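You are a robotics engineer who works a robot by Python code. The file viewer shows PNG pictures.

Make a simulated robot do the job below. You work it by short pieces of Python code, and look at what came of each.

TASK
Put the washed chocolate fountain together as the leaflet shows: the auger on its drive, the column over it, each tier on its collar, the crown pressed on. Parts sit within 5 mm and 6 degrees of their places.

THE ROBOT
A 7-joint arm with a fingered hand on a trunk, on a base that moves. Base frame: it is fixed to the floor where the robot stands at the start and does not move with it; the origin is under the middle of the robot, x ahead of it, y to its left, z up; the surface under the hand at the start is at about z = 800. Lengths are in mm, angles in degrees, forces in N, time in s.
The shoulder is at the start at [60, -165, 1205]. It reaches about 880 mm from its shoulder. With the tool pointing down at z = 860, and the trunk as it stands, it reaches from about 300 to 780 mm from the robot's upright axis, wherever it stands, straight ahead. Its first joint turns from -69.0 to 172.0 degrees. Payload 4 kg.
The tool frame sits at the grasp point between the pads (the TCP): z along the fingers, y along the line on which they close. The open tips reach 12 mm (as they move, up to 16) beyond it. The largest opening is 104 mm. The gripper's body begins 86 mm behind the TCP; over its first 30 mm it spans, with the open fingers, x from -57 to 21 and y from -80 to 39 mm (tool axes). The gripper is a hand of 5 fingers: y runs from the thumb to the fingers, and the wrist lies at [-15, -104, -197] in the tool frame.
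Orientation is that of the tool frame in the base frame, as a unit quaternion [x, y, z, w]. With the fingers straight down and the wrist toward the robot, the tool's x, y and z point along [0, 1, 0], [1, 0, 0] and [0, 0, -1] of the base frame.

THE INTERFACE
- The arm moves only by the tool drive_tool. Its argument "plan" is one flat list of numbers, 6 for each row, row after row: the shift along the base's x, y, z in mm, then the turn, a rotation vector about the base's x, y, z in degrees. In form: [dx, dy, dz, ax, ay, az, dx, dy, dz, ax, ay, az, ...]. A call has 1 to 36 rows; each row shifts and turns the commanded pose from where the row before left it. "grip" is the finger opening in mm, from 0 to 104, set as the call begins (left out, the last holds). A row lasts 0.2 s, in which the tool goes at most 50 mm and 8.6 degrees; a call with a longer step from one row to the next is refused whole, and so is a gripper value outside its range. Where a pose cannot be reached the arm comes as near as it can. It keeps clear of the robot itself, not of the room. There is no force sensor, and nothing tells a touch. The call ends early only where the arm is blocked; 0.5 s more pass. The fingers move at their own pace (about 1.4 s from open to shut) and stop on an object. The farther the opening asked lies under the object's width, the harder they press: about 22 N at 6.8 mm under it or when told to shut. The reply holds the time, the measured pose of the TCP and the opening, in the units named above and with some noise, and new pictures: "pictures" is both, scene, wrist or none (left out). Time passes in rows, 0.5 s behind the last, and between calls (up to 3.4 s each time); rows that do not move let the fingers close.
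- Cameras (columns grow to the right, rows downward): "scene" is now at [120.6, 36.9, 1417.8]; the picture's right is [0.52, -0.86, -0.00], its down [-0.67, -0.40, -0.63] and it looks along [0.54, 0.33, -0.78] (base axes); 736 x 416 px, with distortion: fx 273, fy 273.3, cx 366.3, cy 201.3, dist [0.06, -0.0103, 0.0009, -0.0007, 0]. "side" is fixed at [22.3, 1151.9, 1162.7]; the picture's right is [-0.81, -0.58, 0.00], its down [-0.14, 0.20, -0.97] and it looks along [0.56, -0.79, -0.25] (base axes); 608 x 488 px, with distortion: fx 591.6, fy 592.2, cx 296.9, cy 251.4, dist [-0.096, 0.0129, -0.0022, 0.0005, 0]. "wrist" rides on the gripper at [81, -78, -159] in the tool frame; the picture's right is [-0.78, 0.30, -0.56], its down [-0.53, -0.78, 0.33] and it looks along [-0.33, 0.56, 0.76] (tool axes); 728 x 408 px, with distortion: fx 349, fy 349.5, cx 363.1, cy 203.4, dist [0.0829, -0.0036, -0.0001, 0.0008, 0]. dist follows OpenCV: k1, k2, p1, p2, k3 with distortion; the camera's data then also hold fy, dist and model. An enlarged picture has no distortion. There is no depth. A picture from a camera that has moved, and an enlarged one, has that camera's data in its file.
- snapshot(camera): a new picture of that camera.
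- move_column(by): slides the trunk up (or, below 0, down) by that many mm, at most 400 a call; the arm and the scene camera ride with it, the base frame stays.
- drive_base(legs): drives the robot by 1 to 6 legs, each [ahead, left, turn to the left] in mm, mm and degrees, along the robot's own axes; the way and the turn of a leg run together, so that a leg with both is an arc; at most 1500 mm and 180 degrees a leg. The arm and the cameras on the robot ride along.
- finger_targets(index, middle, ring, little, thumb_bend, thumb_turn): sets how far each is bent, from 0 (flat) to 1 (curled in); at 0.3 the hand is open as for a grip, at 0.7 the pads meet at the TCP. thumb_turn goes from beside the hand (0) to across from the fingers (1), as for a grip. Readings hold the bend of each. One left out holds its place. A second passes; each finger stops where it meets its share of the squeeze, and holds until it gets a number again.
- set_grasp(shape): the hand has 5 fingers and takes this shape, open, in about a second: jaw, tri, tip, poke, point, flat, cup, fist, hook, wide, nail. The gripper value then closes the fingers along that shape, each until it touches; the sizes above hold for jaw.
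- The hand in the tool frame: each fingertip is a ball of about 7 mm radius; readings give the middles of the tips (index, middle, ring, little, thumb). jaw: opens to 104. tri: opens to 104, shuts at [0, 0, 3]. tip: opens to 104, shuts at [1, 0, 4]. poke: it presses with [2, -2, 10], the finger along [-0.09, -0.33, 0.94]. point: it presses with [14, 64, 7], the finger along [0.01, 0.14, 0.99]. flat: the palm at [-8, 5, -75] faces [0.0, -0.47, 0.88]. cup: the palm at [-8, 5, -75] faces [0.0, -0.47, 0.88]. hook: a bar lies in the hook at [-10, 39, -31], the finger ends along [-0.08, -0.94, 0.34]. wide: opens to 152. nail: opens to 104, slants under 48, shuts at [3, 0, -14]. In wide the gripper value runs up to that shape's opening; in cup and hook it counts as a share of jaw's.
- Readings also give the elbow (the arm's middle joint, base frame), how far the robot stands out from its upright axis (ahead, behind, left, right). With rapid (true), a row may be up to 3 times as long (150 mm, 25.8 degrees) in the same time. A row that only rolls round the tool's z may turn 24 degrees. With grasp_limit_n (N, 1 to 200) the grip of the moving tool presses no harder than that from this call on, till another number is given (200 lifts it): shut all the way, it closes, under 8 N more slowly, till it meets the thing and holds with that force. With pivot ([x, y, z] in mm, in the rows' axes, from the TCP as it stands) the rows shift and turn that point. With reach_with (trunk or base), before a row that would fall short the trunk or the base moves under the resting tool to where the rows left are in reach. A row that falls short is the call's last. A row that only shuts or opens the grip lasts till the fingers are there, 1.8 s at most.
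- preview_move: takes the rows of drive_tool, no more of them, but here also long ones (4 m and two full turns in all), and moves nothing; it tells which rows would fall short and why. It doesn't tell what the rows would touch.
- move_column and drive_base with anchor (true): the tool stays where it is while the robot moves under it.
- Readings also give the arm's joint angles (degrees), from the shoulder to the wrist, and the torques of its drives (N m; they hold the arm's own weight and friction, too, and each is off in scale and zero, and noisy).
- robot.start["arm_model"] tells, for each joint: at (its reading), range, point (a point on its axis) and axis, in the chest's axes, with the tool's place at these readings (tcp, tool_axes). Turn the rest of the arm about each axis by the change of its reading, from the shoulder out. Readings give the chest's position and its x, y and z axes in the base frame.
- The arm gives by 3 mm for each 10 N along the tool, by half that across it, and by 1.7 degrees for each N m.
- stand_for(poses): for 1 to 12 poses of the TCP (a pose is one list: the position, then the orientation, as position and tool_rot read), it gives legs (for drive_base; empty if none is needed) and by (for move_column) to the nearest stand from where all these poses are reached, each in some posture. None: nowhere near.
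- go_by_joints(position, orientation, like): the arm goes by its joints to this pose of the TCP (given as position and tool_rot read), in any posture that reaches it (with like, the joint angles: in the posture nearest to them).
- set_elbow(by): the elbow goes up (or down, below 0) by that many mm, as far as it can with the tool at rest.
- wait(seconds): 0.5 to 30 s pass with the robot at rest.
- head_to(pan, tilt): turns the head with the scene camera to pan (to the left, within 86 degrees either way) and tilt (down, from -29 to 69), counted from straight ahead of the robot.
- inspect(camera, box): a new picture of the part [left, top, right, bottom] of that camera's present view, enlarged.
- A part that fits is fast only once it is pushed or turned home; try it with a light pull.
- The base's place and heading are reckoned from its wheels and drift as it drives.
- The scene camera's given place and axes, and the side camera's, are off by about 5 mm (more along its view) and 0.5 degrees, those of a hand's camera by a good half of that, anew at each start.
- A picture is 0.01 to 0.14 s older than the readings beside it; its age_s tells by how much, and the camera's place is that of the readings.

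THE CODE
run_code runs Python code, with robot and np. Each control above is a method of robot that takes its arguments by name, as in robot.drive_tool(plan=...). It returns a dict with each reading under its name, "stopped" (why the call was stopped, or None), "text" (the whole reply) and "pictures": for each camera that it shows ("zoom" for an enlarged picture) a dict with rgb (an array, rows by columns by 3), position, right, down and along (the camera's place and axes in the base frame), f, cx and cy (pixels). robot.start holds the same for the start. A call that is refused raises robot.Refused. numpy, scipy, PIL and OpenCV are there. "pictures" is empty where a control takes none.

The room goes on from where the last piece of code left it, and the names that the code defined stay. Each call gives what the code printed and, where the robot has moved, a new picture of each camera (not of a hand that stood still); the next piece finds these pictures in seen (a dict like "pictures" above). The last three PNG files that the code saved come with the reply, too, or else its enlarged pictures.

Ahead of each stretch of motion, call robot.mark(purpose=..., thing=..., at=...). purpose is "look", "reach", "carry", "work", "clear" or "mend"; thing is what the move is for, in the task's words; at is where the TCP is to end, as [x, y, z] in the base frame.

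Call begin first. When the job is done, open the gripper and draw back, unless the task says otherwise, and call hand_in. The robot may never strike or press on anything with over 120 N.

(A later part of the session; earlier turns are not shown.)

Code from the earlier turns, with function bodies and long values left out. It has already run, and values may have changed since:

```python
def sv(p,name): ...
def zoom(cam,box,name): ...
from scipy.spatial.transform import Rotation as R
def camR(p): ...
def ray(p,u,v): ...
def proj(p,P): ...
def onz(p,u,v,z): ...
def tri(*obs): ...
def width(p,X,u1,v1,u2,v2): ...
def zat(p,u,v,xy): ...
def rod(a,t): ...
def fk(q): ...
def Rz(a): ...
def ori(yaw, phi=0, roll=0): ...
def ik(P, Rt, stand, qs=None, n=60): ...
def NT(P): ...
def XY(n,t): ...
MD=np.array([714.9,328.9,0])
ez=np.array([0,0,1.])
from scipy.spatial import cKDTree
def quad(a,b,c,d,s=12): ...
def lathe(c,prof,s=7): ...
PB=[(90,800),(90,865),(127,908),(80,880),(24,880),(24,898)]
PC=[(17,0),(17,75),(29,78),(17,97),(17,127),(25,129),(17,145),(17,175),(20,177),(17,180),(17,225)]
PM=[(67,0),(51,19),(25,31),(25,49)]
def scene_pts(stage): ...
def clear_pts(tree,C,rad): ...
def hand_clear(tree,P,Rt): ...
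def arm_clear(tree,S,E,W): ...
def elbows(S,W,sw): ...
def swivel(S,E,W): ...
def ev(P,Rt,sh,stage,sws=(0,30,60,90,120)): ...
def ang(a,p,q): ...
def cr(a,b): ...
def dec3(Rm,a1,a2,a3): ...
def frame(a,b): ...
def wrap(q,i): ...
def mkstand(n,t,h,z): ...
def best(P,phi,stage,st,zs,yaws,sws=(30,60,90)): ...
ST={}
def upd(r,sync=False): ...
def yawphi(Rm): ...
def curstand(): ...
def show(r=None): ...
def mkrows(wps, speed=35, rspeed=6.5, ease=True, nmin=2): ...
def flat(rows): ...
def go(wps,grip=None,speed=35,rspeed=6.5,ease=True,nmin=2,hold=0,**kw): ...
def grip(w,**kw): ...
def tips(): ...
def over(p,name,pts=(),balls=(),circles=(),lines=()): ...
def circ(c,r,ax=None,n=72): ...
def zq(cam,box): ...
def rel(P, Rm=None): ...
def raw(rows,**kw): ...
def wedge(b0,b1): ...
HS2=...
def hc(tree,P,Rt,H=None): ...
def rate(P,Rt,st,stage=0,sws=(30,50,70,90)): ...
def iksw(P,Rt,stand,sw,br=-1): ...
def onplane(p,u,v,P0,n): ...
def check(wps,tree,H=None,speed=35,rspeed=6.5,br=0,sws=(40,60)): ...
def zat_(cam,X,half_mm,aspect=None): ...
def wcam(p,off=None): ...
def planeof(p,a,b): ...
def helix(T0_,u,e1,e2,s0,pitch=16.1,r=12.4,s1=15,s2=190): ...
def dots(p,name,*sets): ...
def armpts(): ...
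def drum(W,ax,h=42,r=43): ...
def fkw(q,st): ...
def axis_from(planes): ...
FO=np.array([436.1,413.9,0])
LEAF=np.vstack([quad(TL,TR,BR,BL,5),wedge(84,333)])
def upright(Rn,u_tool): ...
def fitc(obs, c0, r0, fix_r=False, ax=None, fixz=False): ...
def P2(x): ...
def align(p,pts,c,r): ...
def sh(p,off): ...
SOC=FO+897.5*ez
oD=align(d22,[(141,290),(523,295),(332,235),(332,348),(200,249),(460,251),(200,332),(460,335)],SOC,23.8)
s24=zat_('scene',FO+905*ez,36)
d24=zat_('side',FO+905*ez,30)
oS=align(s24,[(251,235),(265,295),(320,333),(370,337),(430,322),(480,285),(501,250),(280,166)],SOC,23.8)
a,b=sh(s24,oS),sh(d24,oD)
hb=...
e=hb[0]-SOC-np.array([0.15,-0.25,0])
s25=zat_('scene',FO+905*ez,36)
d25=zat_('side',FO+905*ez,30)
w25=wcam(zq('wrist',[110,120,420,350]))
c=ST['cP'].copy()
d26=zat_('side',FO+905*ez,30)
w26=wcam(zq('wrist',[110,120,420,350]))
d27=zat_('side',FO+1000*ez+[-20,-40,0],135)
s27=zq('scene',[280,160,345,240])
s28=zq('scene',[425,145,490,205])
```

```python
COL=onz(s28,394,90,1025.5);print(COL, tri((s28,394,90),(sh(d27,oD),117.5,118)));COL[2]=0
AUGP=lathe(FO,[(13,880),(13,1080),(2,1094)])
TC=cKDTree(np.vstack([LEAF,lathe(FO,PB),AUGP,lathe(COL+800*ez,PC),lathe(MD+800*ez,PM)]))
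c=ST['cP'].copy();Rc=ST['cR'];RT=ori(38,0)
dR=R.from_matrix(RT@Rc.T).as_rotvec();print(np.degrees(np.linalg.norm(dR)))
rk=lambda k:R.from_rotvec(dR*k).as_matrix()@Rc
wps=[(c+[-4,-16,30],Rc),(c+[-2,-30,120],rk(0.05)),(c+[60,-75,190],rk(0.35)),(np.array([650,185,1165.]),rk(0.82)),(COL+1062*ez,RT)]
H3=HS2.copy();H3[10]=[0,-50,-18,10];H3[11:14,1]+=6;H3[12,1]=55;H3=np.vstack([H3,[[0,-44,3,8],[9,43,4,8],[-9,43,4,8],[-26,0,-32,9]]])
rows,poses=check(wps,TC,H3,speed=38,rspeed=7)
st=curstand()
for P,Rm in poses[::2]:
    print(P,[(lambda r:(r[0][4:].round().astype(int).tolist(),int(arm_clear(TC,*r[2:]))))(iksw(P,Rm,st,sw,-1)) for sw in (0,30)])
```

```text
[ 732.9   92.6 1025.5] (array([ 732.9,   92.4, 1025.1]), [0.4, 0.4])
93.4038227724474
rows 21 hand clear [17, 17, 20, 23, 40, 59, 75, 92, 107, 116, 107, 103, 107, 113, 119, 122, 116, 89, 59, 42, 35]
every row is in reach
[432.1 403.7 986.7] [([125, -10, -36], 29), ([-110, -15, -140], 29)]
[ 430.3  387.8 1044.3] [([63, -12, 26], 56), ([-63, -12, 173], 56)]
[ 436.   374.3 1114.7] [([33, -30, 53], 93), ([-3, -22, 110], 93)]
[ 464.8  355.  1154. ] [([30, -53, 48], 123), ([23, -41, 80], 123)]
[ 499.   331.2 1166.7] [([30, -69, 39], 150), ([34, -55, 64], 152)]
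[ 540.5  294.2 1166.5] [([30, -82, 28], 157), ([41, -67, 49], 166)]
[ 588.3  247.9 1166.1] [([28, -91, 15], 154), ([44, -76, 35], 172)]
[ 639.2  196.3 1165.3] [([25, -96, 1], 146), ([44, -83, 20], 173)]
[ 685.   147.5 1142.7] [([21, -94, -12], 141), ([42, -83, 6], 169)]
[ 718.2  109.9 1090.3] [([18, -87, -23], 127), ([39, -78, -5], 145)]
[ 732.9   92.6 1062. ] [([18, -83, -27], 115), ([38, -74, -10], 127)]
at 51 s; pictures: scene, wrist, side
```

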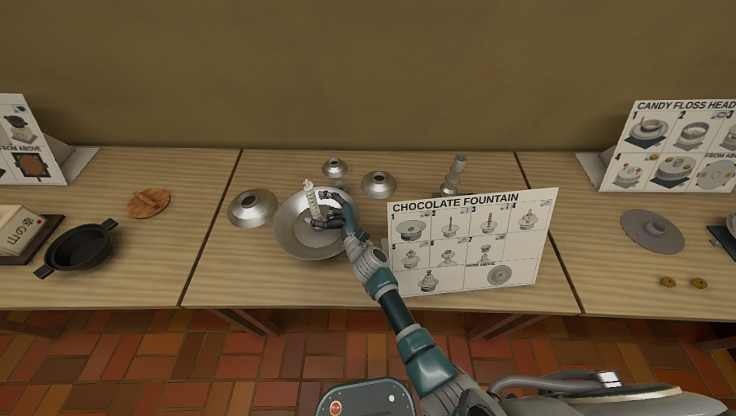

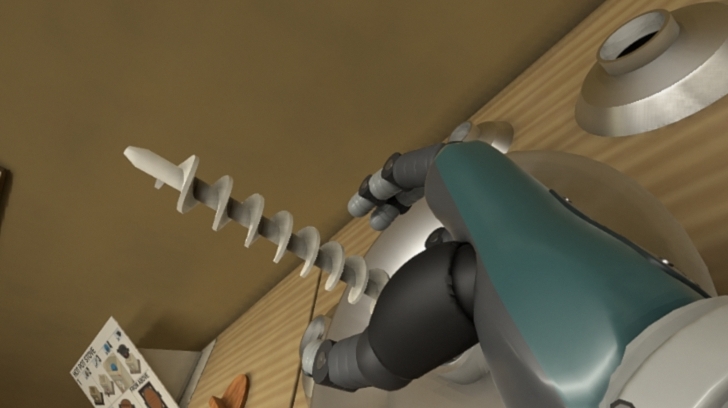

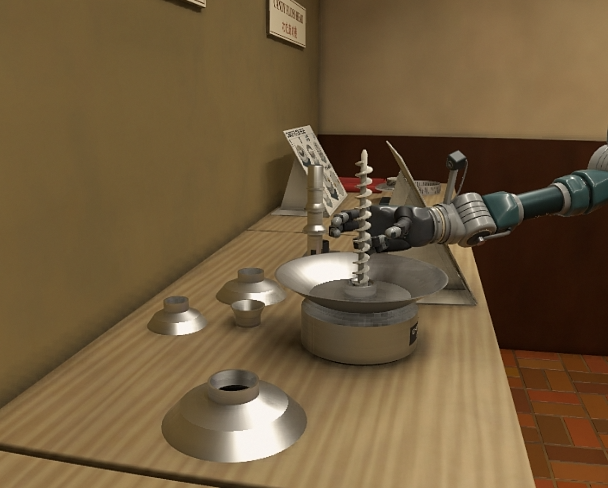

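```python
robot.mark(purpose='reach',thing='column',at=[733,92.5,1004])
go(wps,speed=38,rspeed=7,hold=1);print(ST['r']['fingertips'])
T=tips()
w29=wcam(zq('wrist',[190,190,430,380]));s29=zat_('scene',COL+1030*ez,55);d29=sh(zat_('side',COL+1030*ez,55),oD)
for p,nm in ((w29,'a.png'),(s29,'b.png'),(d29,'c.png')): over(p,nm,circles=[(COL+1025.3*ez,15.5)],balls=T[[0,1,4]])
```

```text
t 57.6 stop None P [ 733.   94. 1064.] cmd [ 732.9   92.6 1062. ] ypr [38.3  0.3  0.1] grip 71.6
  q [ 36.   35.8  -8.4  76.2  40.9 -73.3  -7.1] sw 35 elbow [384.4, -131.2, 1168.9] stand [  -3.2   46.6   32.4 1383.2] tq [16.2, 6.71, 5.16, 5.55, -0.19, 0.93, -0.09]
[[8.4, 42.4, 4.1], [-7.8, 43.1, 4.7], [-25.8, -6.8, -56.4], [-36.1, -7.9, -61.1], [0.5, -43.4, 2.7]]
at 58 s; pictures: scene, wrist, side, a.png, b.png, c.png
```

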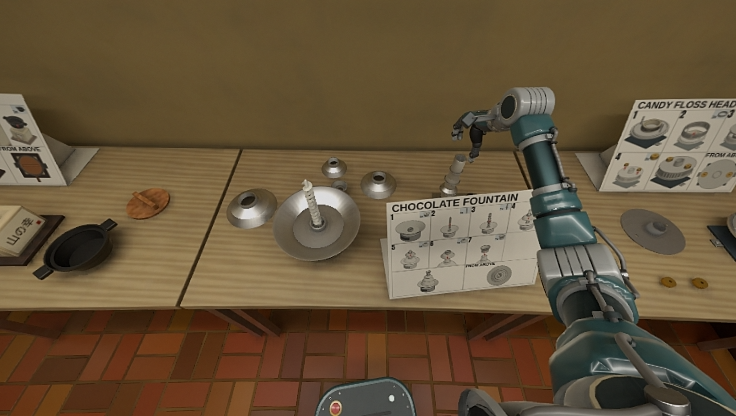

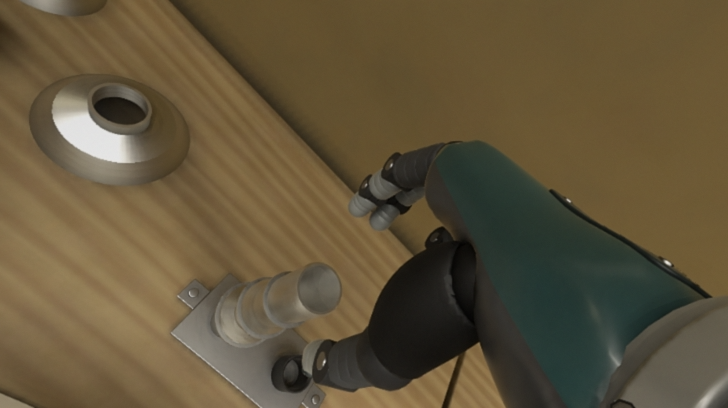

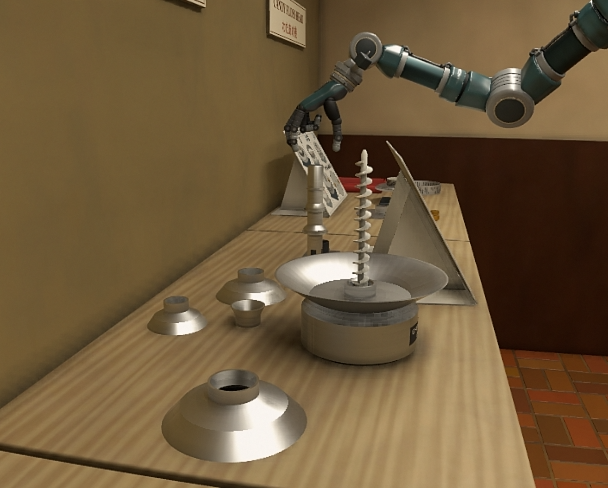

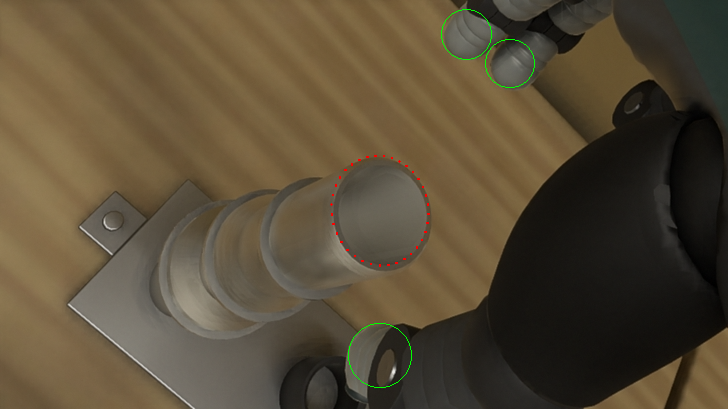

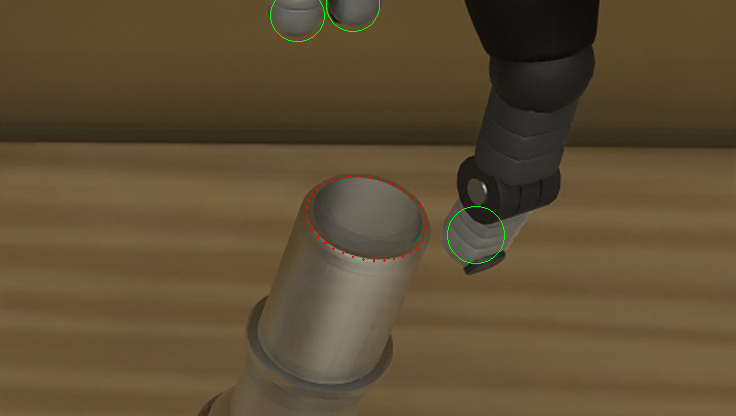

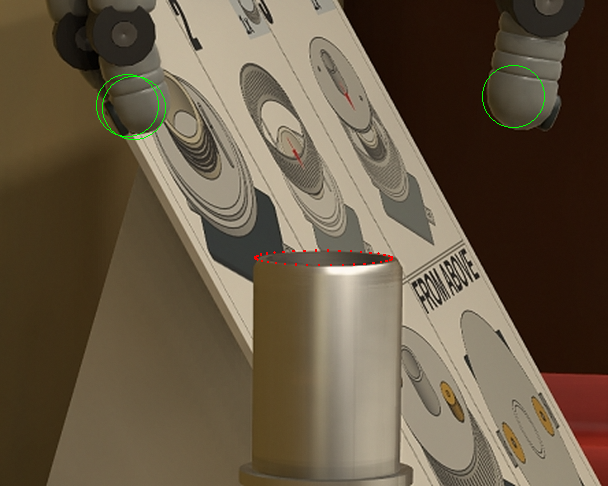

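```python
go([rel([732.8,92.2,1030]),rel([732.8,92.2,1003])],speed=22,grip=54)
grip(0)
w30=wcam(zq('wrist',[190,190,430,380]));sv(w30,'a.png')
robot.mark(purpose='carry',thing='column',at=[435,413,1083])
raw([[0,0,d,0,0,0] for d in (3,5,4,0,0)])
w31=wcam(zq('wrist',[190,190,430,380]));sv(w31,'b.png')
d31=sh(zat_('side',COL+940*ez,130),oD);sv(d31,'c.png')
```

```text
t 58.9 stop None P [ 731.6   91.1 1001. ] cmd [ 732.7   90.8 1001. ] ypr [38.3  0.4  0.3] grip 52.6
  q [ 32.1  33.9  -8.7  71.   40.4 -65.3 -10.1] sw 35 elbow [370.8, -126.5, 1152.3] stand [  -3.3   46.6   32.4 1383.3] tq [16.01, 7.37, 5.61, 5.83, -0.18, 1.09, -0.06]
t 60.9 stop None P [ 731.9   91.1 1001.2] cmd [ 732.7   90.8 1001. ] ypr [38.3  0.3  0.1] grip 23.4
  q [ 32.1  33.9  -8.7  71.1  40.3 -65.3 -10.1] sw 35 elbow [370.8, -126.5, 1152.3] stand [  -3.1   46.7   32.4 1383.2] tq [15.53, 7.05, 5.25, 6.1, -0.05, 1.03, -0.1]
  tips [[10.5, 19.2, 3.7], [-9.5, 19.5, 3.4], [-24.8, -6.1, -60.6], [-36.1, -9.3, -66.2], [-0.1, -19.4, 3.6]] [0.61, 0.6, 0.99, 0.99, 0.6, 1.0]
t 62.0 stop None P [ 732.    90.7 1013.4] cmd [ 732.7   90.8 1013. ] ypr [38.3  0.4  0.3] grip 22.9
  q [ 32.6  34.4  -8.6  72.5  40.4 -66.9  -9.4] sw 35 elbow [372.1, -128.0, 1156.4] stand [  -2.3   46.2   32.4 1383.5] tq [17.07, 7.95, 6.0, 6.82, 0.05, 1.26, -0.09]
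  tips [[10.5, 19.2, 3.7], [-9.5, 19.5, 3.4], [-0.1, -19.4, 3.6]]
at 62 s; pictures: scene, wrist, side, a.png, b.png, c.png
```

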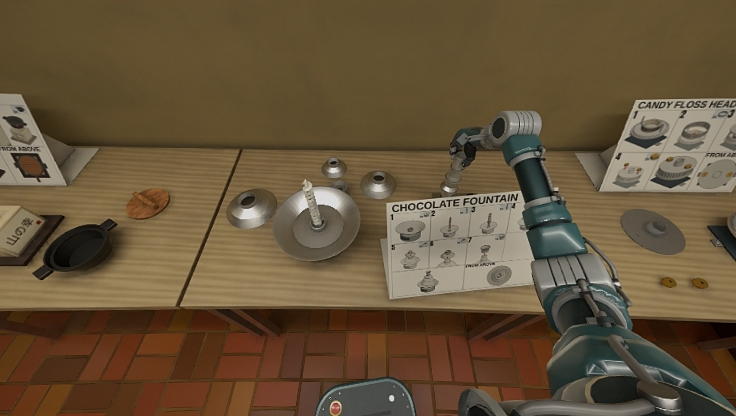

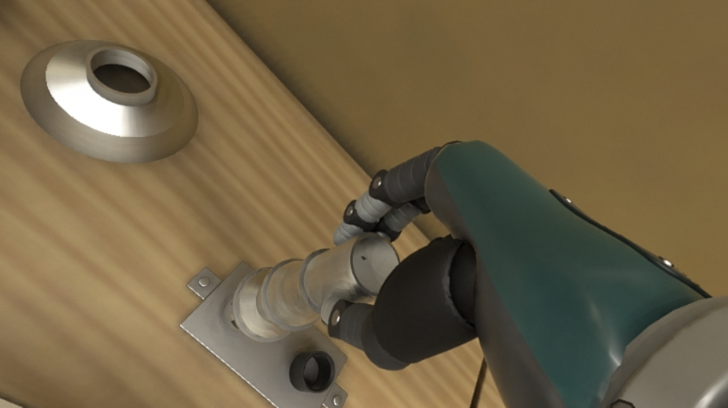

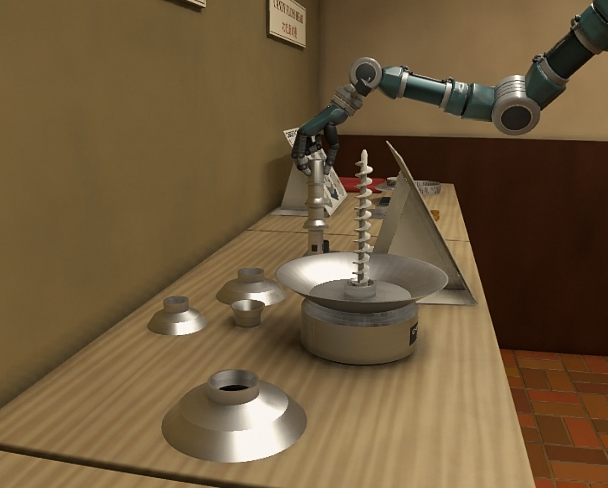

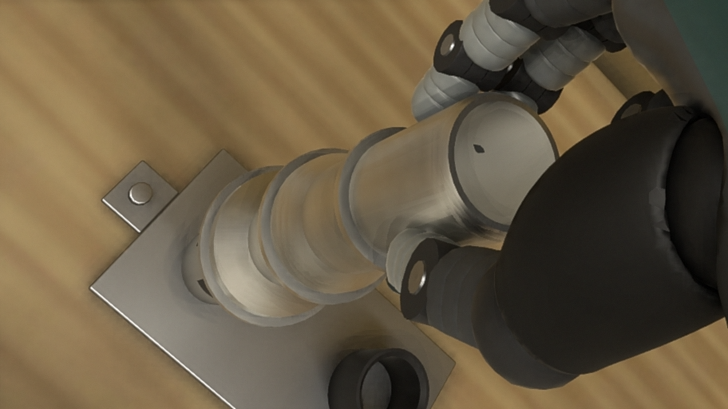

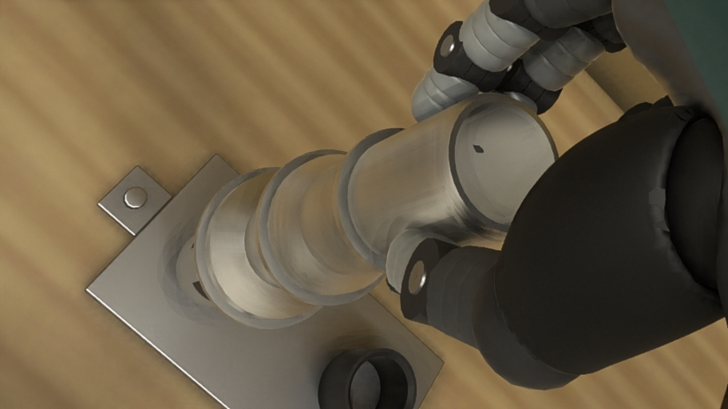

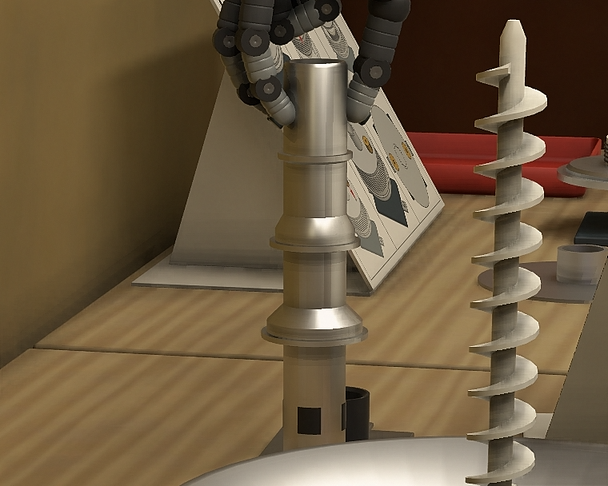

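```python
raw([[0,0,d,0,0,0] for d in (5,10,14,14,10,5,0)])
w32=wcam(zq('wrist',[190,190,430,380]));sv(w32,'a.png')
d32=sh(zat_('side',COL+965*ez,150),oD);sv(d32,'b.png')
```

```text
t 63.6 stop None P [ 732.7   91.7 1069.6] cmd [ 732.7   90.8 1071. ] ypr [38.3  0.3  0.1] grip 22.6
  q [ 36.1  36.3  -8.3  76.8  41.3 -74.   -6.9] sw 35 elbow [388.8, -133.4, 1176.4] stand [  -2.3   46.1   32.4 1383.5] tq [17.62, 7.12, 6.1, 6.0, 0.02, 1.27, -0.15]
  tips [[10.5, 19.2, 3.7], [-9.5, 19.5, 3.4], [-0.1, -19.4, 3.6]]
at 64 s; pictures: scene, wrist, side, a.png, b.png
```

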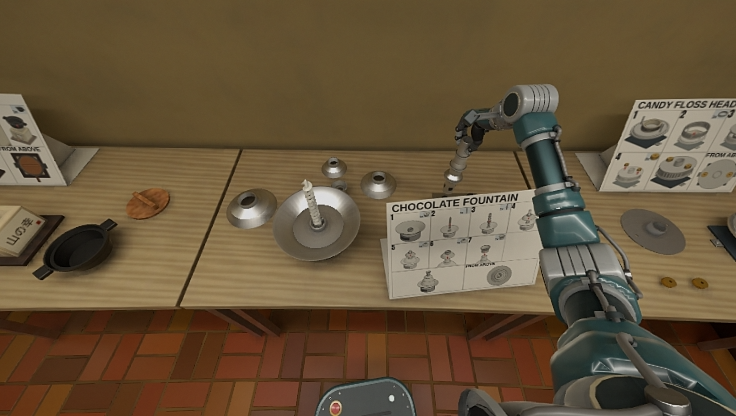

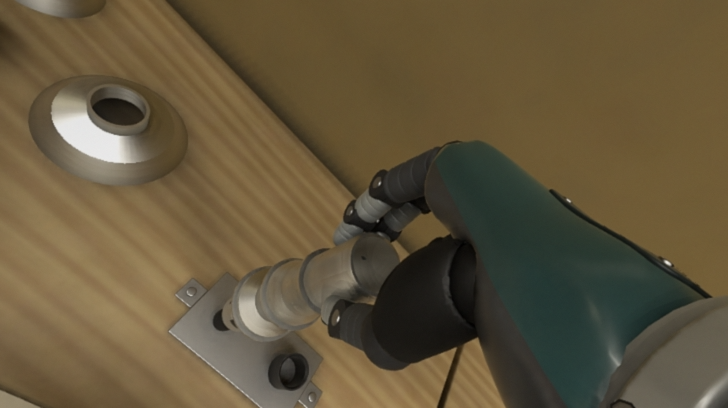

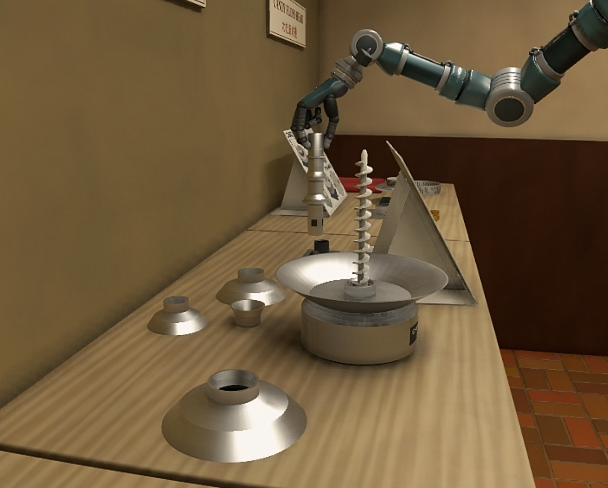

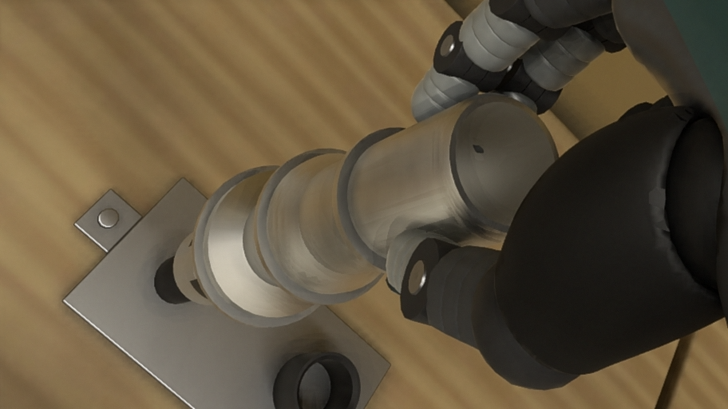

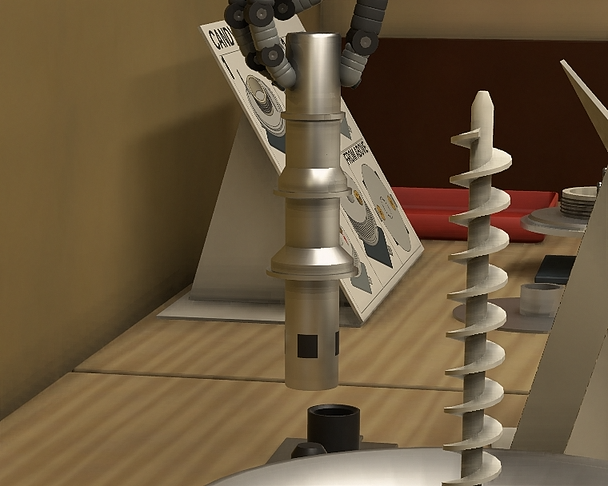

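```python
s33=zat_('scene',ST['P']-90*ez,110);sv(s33,'a.png')
top=zat(d32,314,35,COL);bot=zat(d32,311.5,385,COL);print(top,bot,'len',top[2]-bot[2],'bottom under TCP',ST['P'][2]-bot[2])
u=top-bot;print('lean seen from side deg',np.degrees(u@d32['right']/u[2]))
RF=ori(39.3,0.3,0.1)
c=ST['cP'].copy()
wps=[(c+[-25,30,110],ST['cR']),(np.array([570,280,1295.]),RF),(np.array([434.5,412,1306.]),RF)]
COLS=np.array([[0,1,z,r] for z,r in [(30,20),(70,25),(120,29),(150,18),(180,18),(190,18)]],float)
TC2=cKDTree(np.vstack([LEAF,lathe(FO,PB),AUGP]))
rows,poses=check(wps,TC2,np.vstack([HS2,COLS]),speed=30)
st=curstand();print([iksw(poses[-1][0],RF,st,sw)[0].round() for sw in (35,50,65)])
```

```text
[ 731.7   91.8 1091.6] [731.6  91.7 873.7] len 217.93719277118942 bottom under TCP 195.89431746961043
lean seen from side deg -0.0448220219117339
rows 21 hand clear [109, 115, 128, 128, 123, 120, 120, 121, 118, 114, 111, 107, 103, 100, 104, 89, 63, 39, 17, 5, 4]
every row is in reach
[array([  67.,   -0.,  -37.,   96.,   24., -116.,   40.]), array([  74.,    8.,  -48.,   96.,   37., -110.,   51.]), array([  83.,   14.,  -60.,   96.,   50., -102.,   59.])]
at 64 s; pictures: scene, wrist, side, a.png
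```

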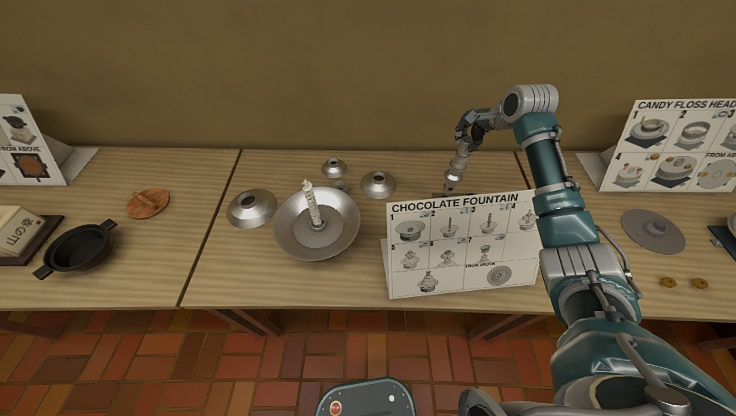

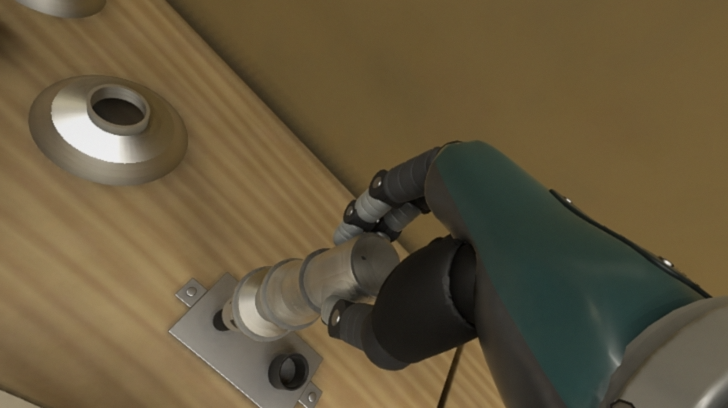

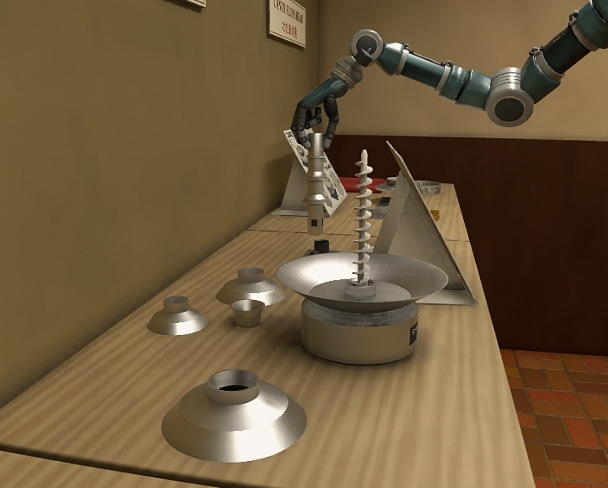

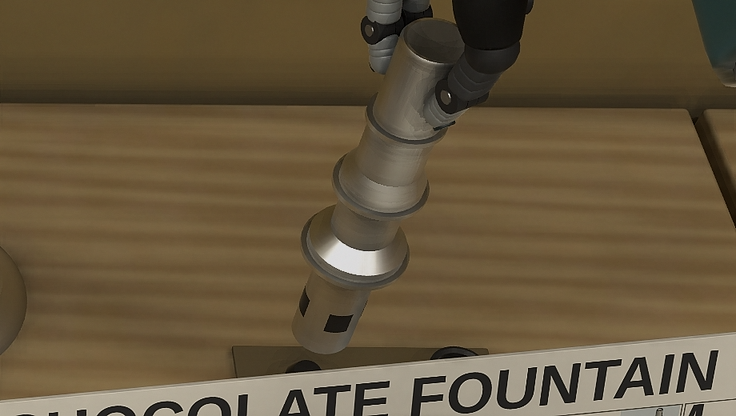

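```python
wps=[(c+[-25,30,110],ST['cR']),(np.array([570,280,1300.]),RF),(np.array([434.5,412,1306.]),RF)]
go(wps,speed=28,hold=2);print(ST['r']['fingertips'])
s34=zat_('scene',FO+1100*ez,40);sv(s34,'a.png')
d34=zat_('side',FO+1100*ez,40);sv(d34,'b.png')
w34=wcam(zq('wrist',[190,190,430,380]));sv(w34,'c.png')
```

```text
t 68.7 stop None P [ 434.7  411.7 1306.5] cmd [ 434.5  412.  1306. ] ypr [39.4  0.4  0.5] grip 22.3
  q [  81.4   12.7  -57.2   96.3   47.8 -104.9   57.6] sw 62 elbow [443.3, 69.8, 1341.4] stand [  -3.8   48.5   32.4 1381.5] tq [20.5, -0.94, 8.37, 1.41, -1.01, 0.91, -0.12]
[[9.5, 17.9, 3.7], [-9.5, 19.5, 3.4], [-25.2, -6.0, -66.6], [-36.9, -6.1, -70.0], [-0.3, -20.6, 2.1]]
at 69 s; pictures: scene, wrist, side, a.png, b.png, c.png
```

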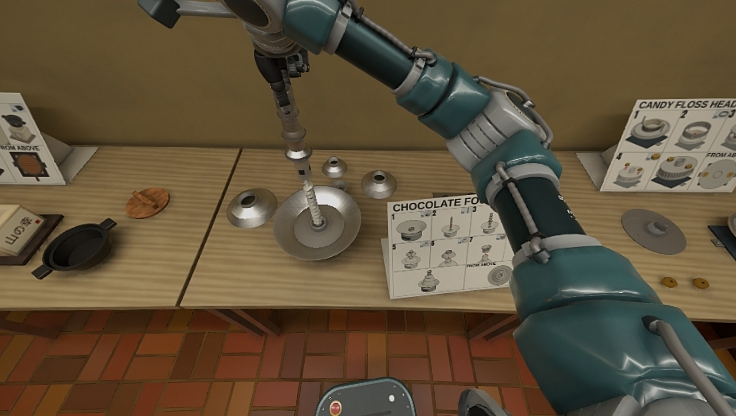

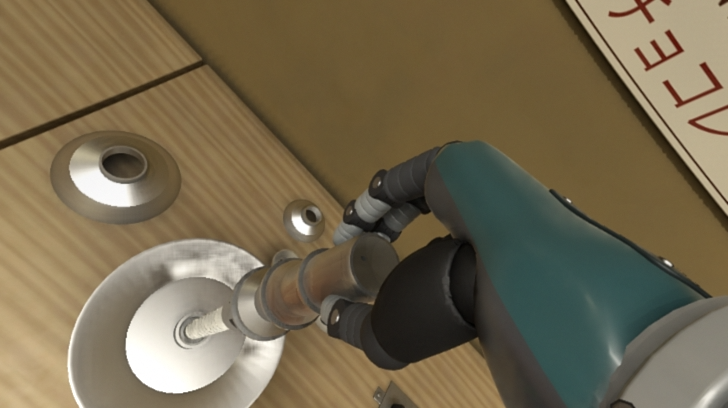

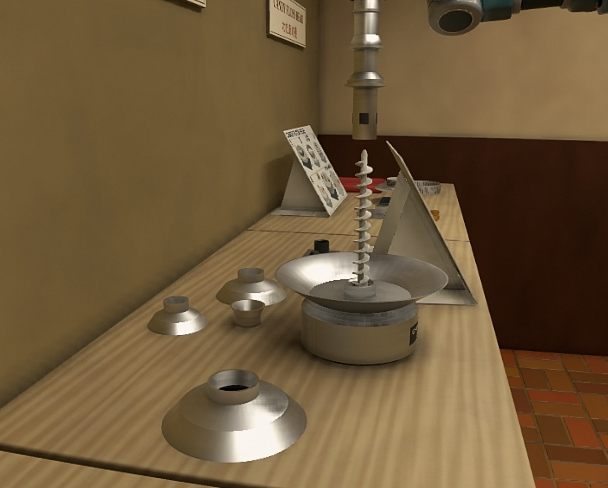

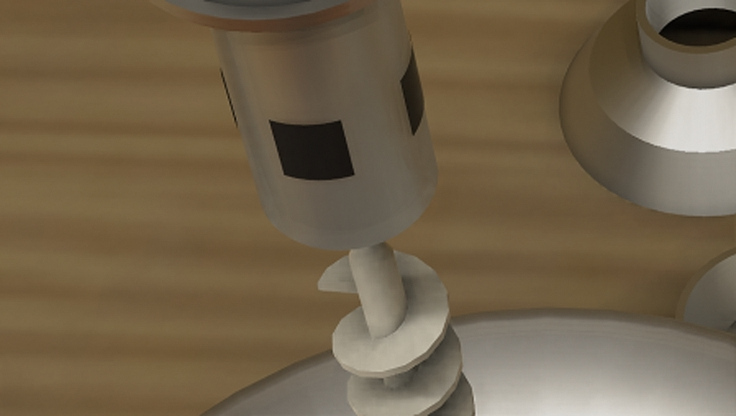

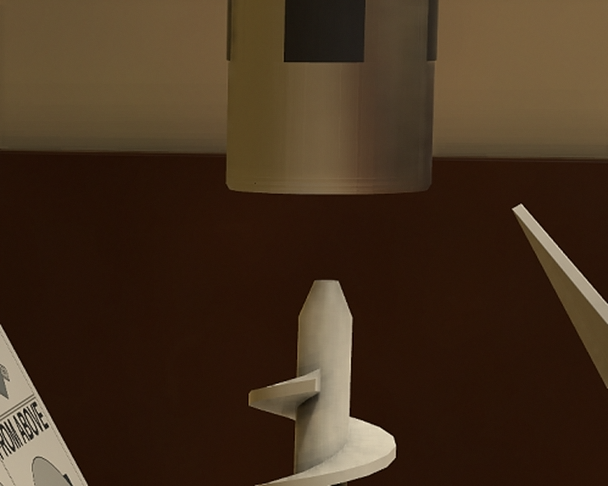

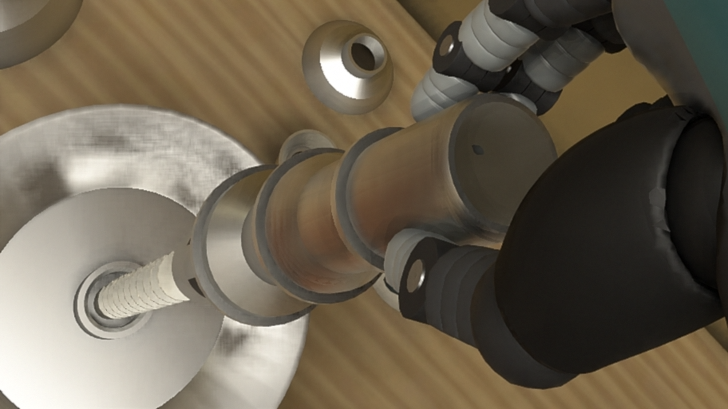

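```python
b=sh(d34,oD)
cb=fitc([(s34,[(266,207),(290,238),(340,250),(390,240),(425,212),(438,175)]),(b,[(226,185),(432,187),(329,194)])],FO+1109*ez,17.1,True);print('col bottom',P2(cb[0]),cb[1:])
o,n=planeof(s34,(374,268),(385,320));o2,n2=planeof(b,(326,280),(323,440))
def at_z(pls,z):
    A=np.array([n[:2] for o,n in pls]);bb=np.array([n@o-n[2]*z for o,n in pls]);return np.r_[np.linalg.lstsq(A,bb,rcond=None)[0],z]
print('auger axis',P2(at_z([(o,n),(o2,n2)],1083)))
s35=zq('scene',[245,60,365,240]);sv(s35,'a.png')
d35=sh(zq('side',[240,0,490,305]),oD)
C=cb[0]
over(s35,'a.png',lines=[(C-230*ez,C+200*ez)],circles=[(C,17.1),(C+73*ez,28.8),(C+124*ez,24.5),(C+172*ez,20),(SOC,23.8)])
over(d35,'b.png',lines=[(C-230*ez,C+200*ez)],circles=[(C,17.1),(C+73*ez,28.8),(C+124*ez,24.5),(C+172*ez,20),(SOC,23.8)])
d36=sh(zq('side',[320,0,415,100]),oD);over(d36,'c.png',lines=[(C-230*ez,C+200*ez)],circles=[(C+73*ez,28.8),(C+124*ez,24.5),(C+172*ez,20)])
```

```text
col bottom [ 434.69  414.13 1108.41] (np.float64(17.1), 0.38)
auger axis [ 435.06  414.65 1083.  ]
at 69 s; pictures: a.png, b.png, c.png
```

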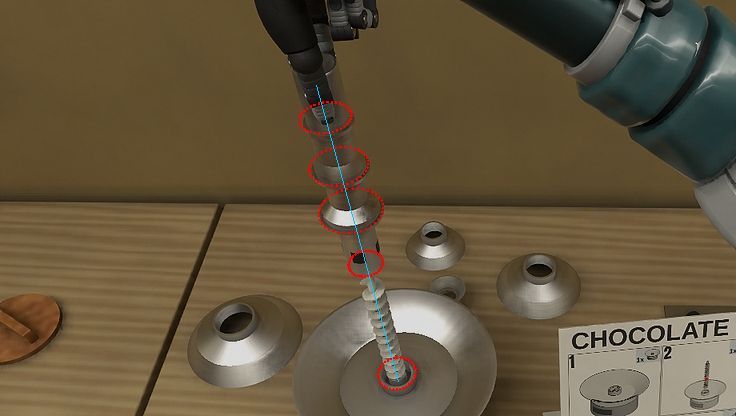

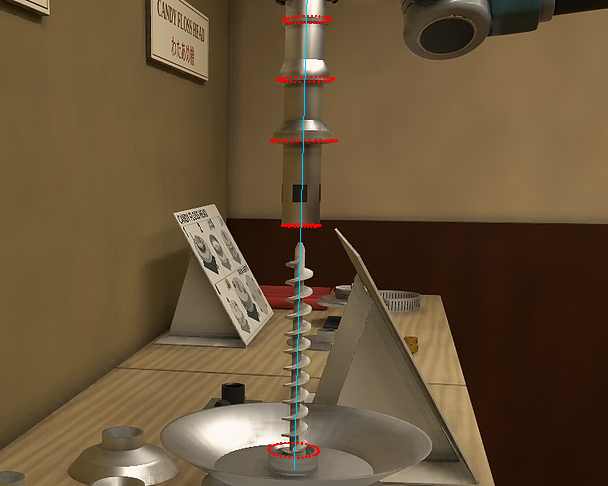

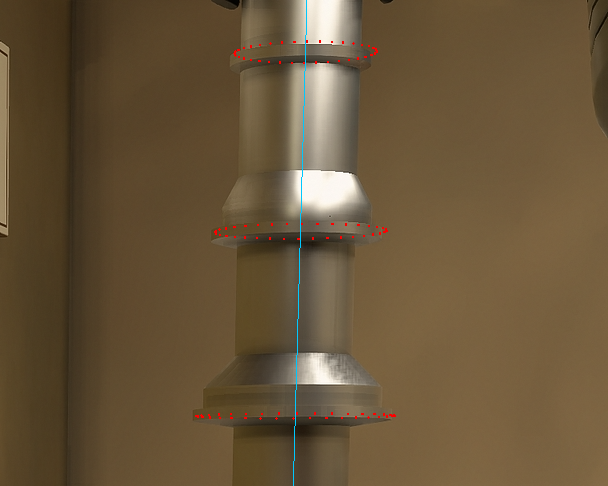

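```python
c=ST['cP'].copy();e=np.array([0.4,0.5,0])
go([(c+e-10*ez,ST['cR']),(c+e-62*ez,ST['cR'])],speed=11)
w37=wcam(zq('wrist',[190,190,430,380]))
df=np.abs(w37['rgb'].astype(int)-w34['rgb'].astype(int)).sum(2);sv(w37,'a.png')
d37=zat_('side',FO+1045*ez,50);sv(d37,'b.png');s37=zat_('scene',FO+1040*ez,45);sv(s37,'c.png')
```

```text
t 70.5 stop None P [ 434.5  414.2 1245.4] cmd [ 434.9  412.5 1244. ] ypr [39.4  0.4  0.3] grip 22.1
  q [ 74.5  14.9 -61.1  99.4  42.8 -99.9  59.5] sw 62 elbow [443.4, 57.0, 1305.4] stand [  -3.4   48.2   32.4 1386.1] tq [19.69, -1.21, 8.85, 1.66, -1.04, 0.99, -0.04]
at 71 s; pictures: scene, wrist, side, a.png, b.png, c.png
```

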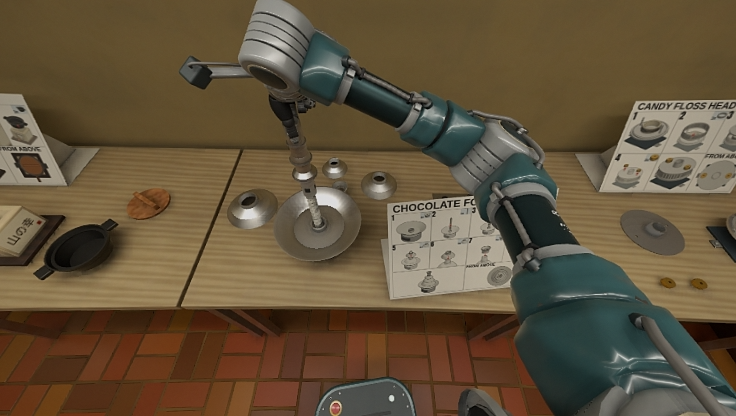

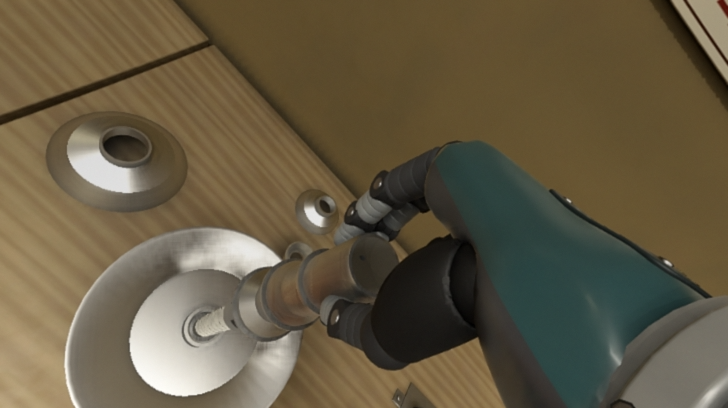

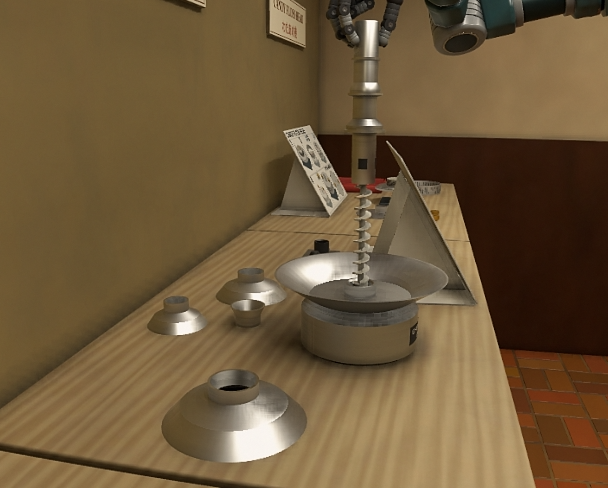

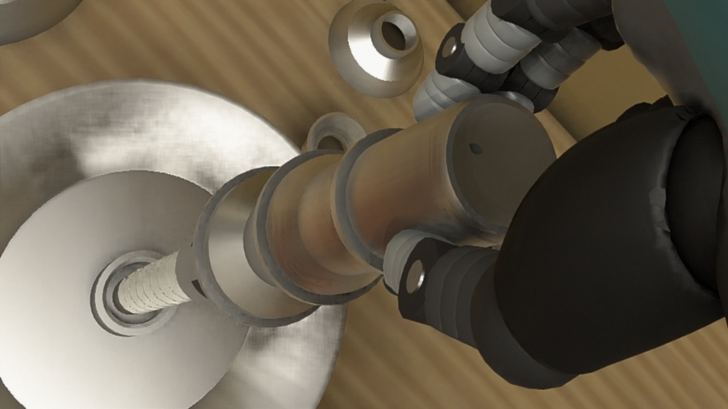

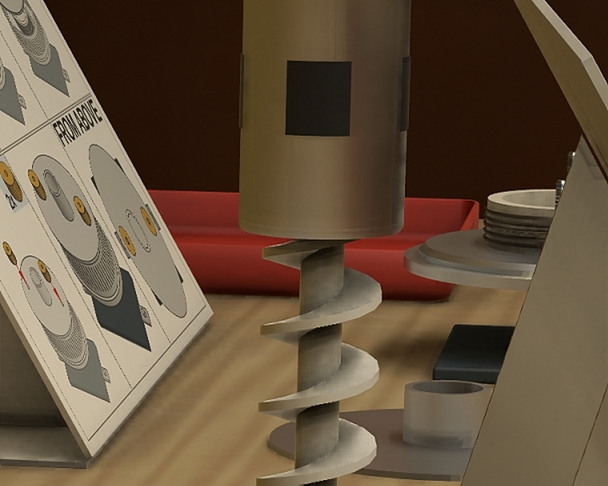

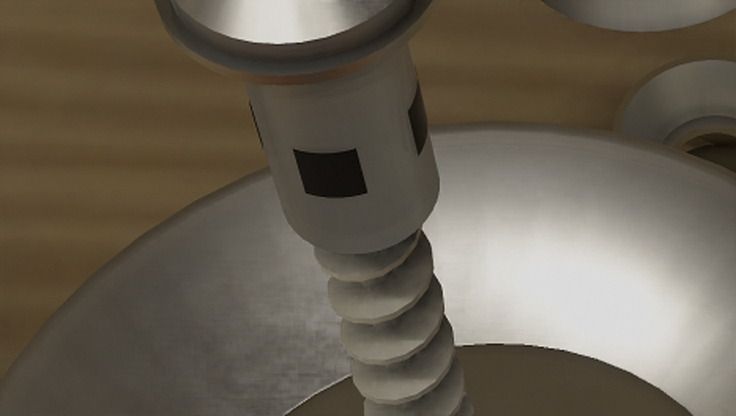

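```python
c=ST['cP'].copy()
go([(c-142*ez,ST['cR'])],speed=16,hold=1);print(ST['r']['fingertips'])
w38=wcam(zq('wrist',[190,190,430,380]));sv(w38,'a.png')
d38=zat_('side',FO+905*ez,30);sv(d38,'b.png');s38=zat_('scene',FO+905*ez,36);sv(s38,'c.png')
```

```text
t 73.2 stop None P [ 434.   412.6 1102.2] cmd [ 434.9  412.5 1102. ] ypr [39.4  0.4  0.3] grip 22.1
  q [ 61.7  17.5 -69.4  98.3  31.1 -86.9  62.4] sw 63 elbow [424.2, 25.5, 1233.7] stand [  -3.1   48.2   32.4 1383.9] tq [19.29, -1.34, 8.38, 2.8, -1.09, 0.91, -0.13]
[[9.1, 18.8, 3.7], [-7.8, 19.9, 3.5], [-25.2, -6.0, -66.6], [-36.9, -6.1, -70.0], [-0.3, -20.6, 2.1]]
at 73 s; pictures: scene, wrist, side, a.png, b.png, c.png
```

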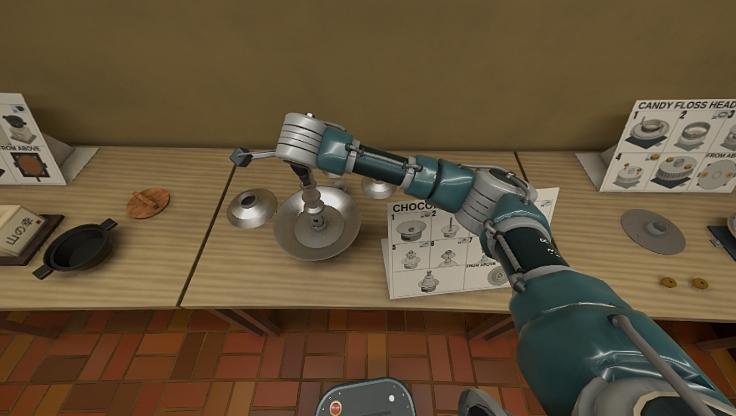

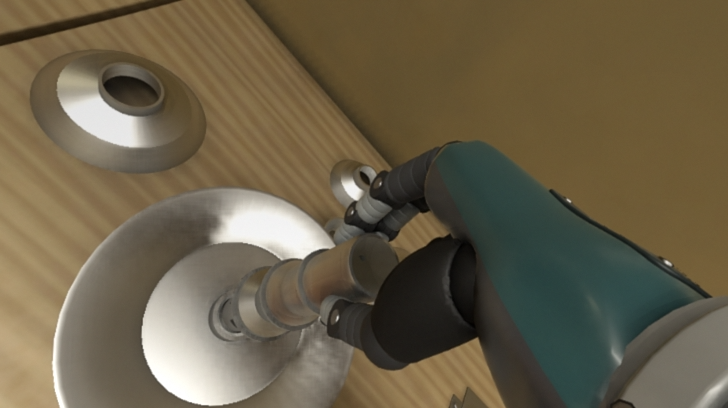

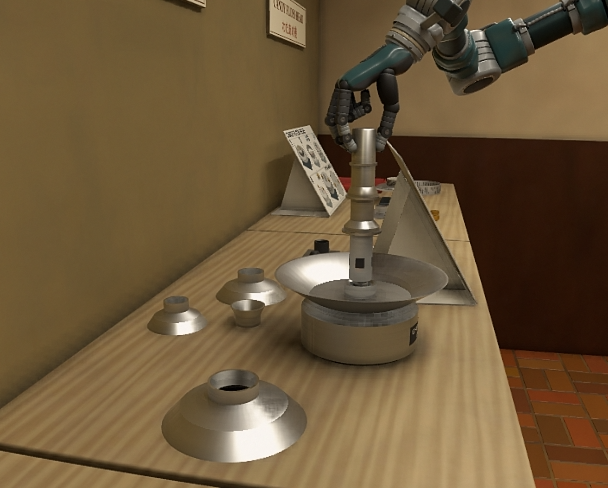

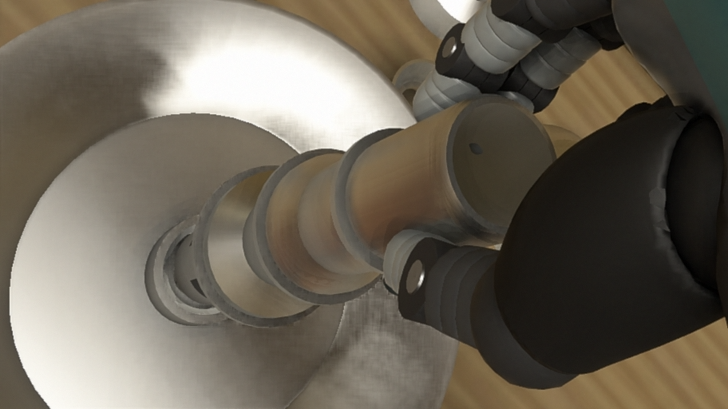

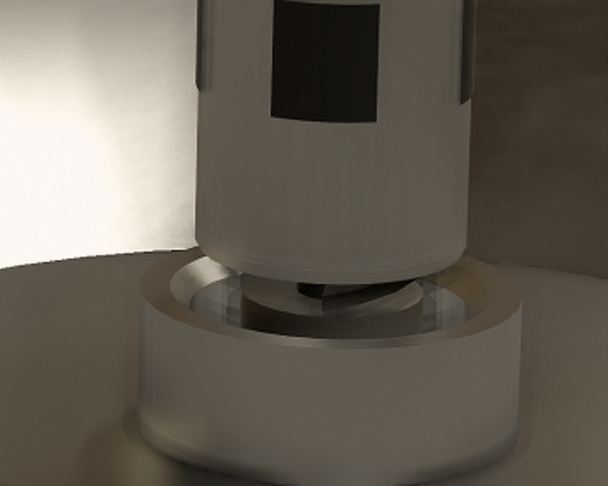

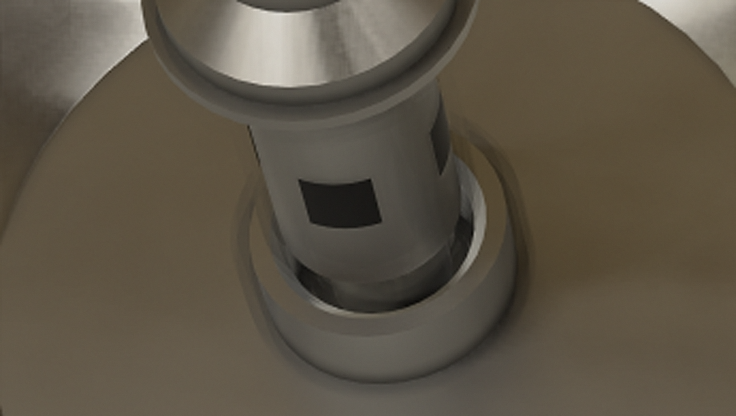

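```python
c=ST['cP'].copy()
go([(c+[0.2,-0.2,-25.5],ST['cR'])],speed=5,hold=1);print(ST['r']['fingertips'])
w39=wcam(zq('wrist',[190,190,430,380]));sv(w39,'a.png')
d39=zat_('side',FO+905*ez,30);sv(d39,'b.png')
d40=sh(zat_('side',FO+1000*ez,130),oD);over(d40,'c.png',lines=[(FO+880*ez,FO+1110*ez)])
```

```text
t 75.1 stop None P [ 434.7  411.7 1077.9] cmd [ 435.1  412.3 1076.5] ypr [39.4  0.4  0.3] grip 22.7
  q [ 60.   17.8 -71.2  97.1  29.3 -84.   63.2] sw 63 elbow [423.1, 22.0, 1223.3] stand [  -4.    48.    32.4 1383.6] tq [17.47, -1.59, 7.3, 3.71, -0.94, 0.58, -0.06]
[[9.1, 18.8, 3.7], [-9.2, 19.2, 3.8], [-25.2, -6.0, -66.6], [-36.9, -6.1, -70.0], [-0.3, -20.6, 2.1]]
at 75 s; pictures: scene, wrist, side, a.png, b.png, c.png
```

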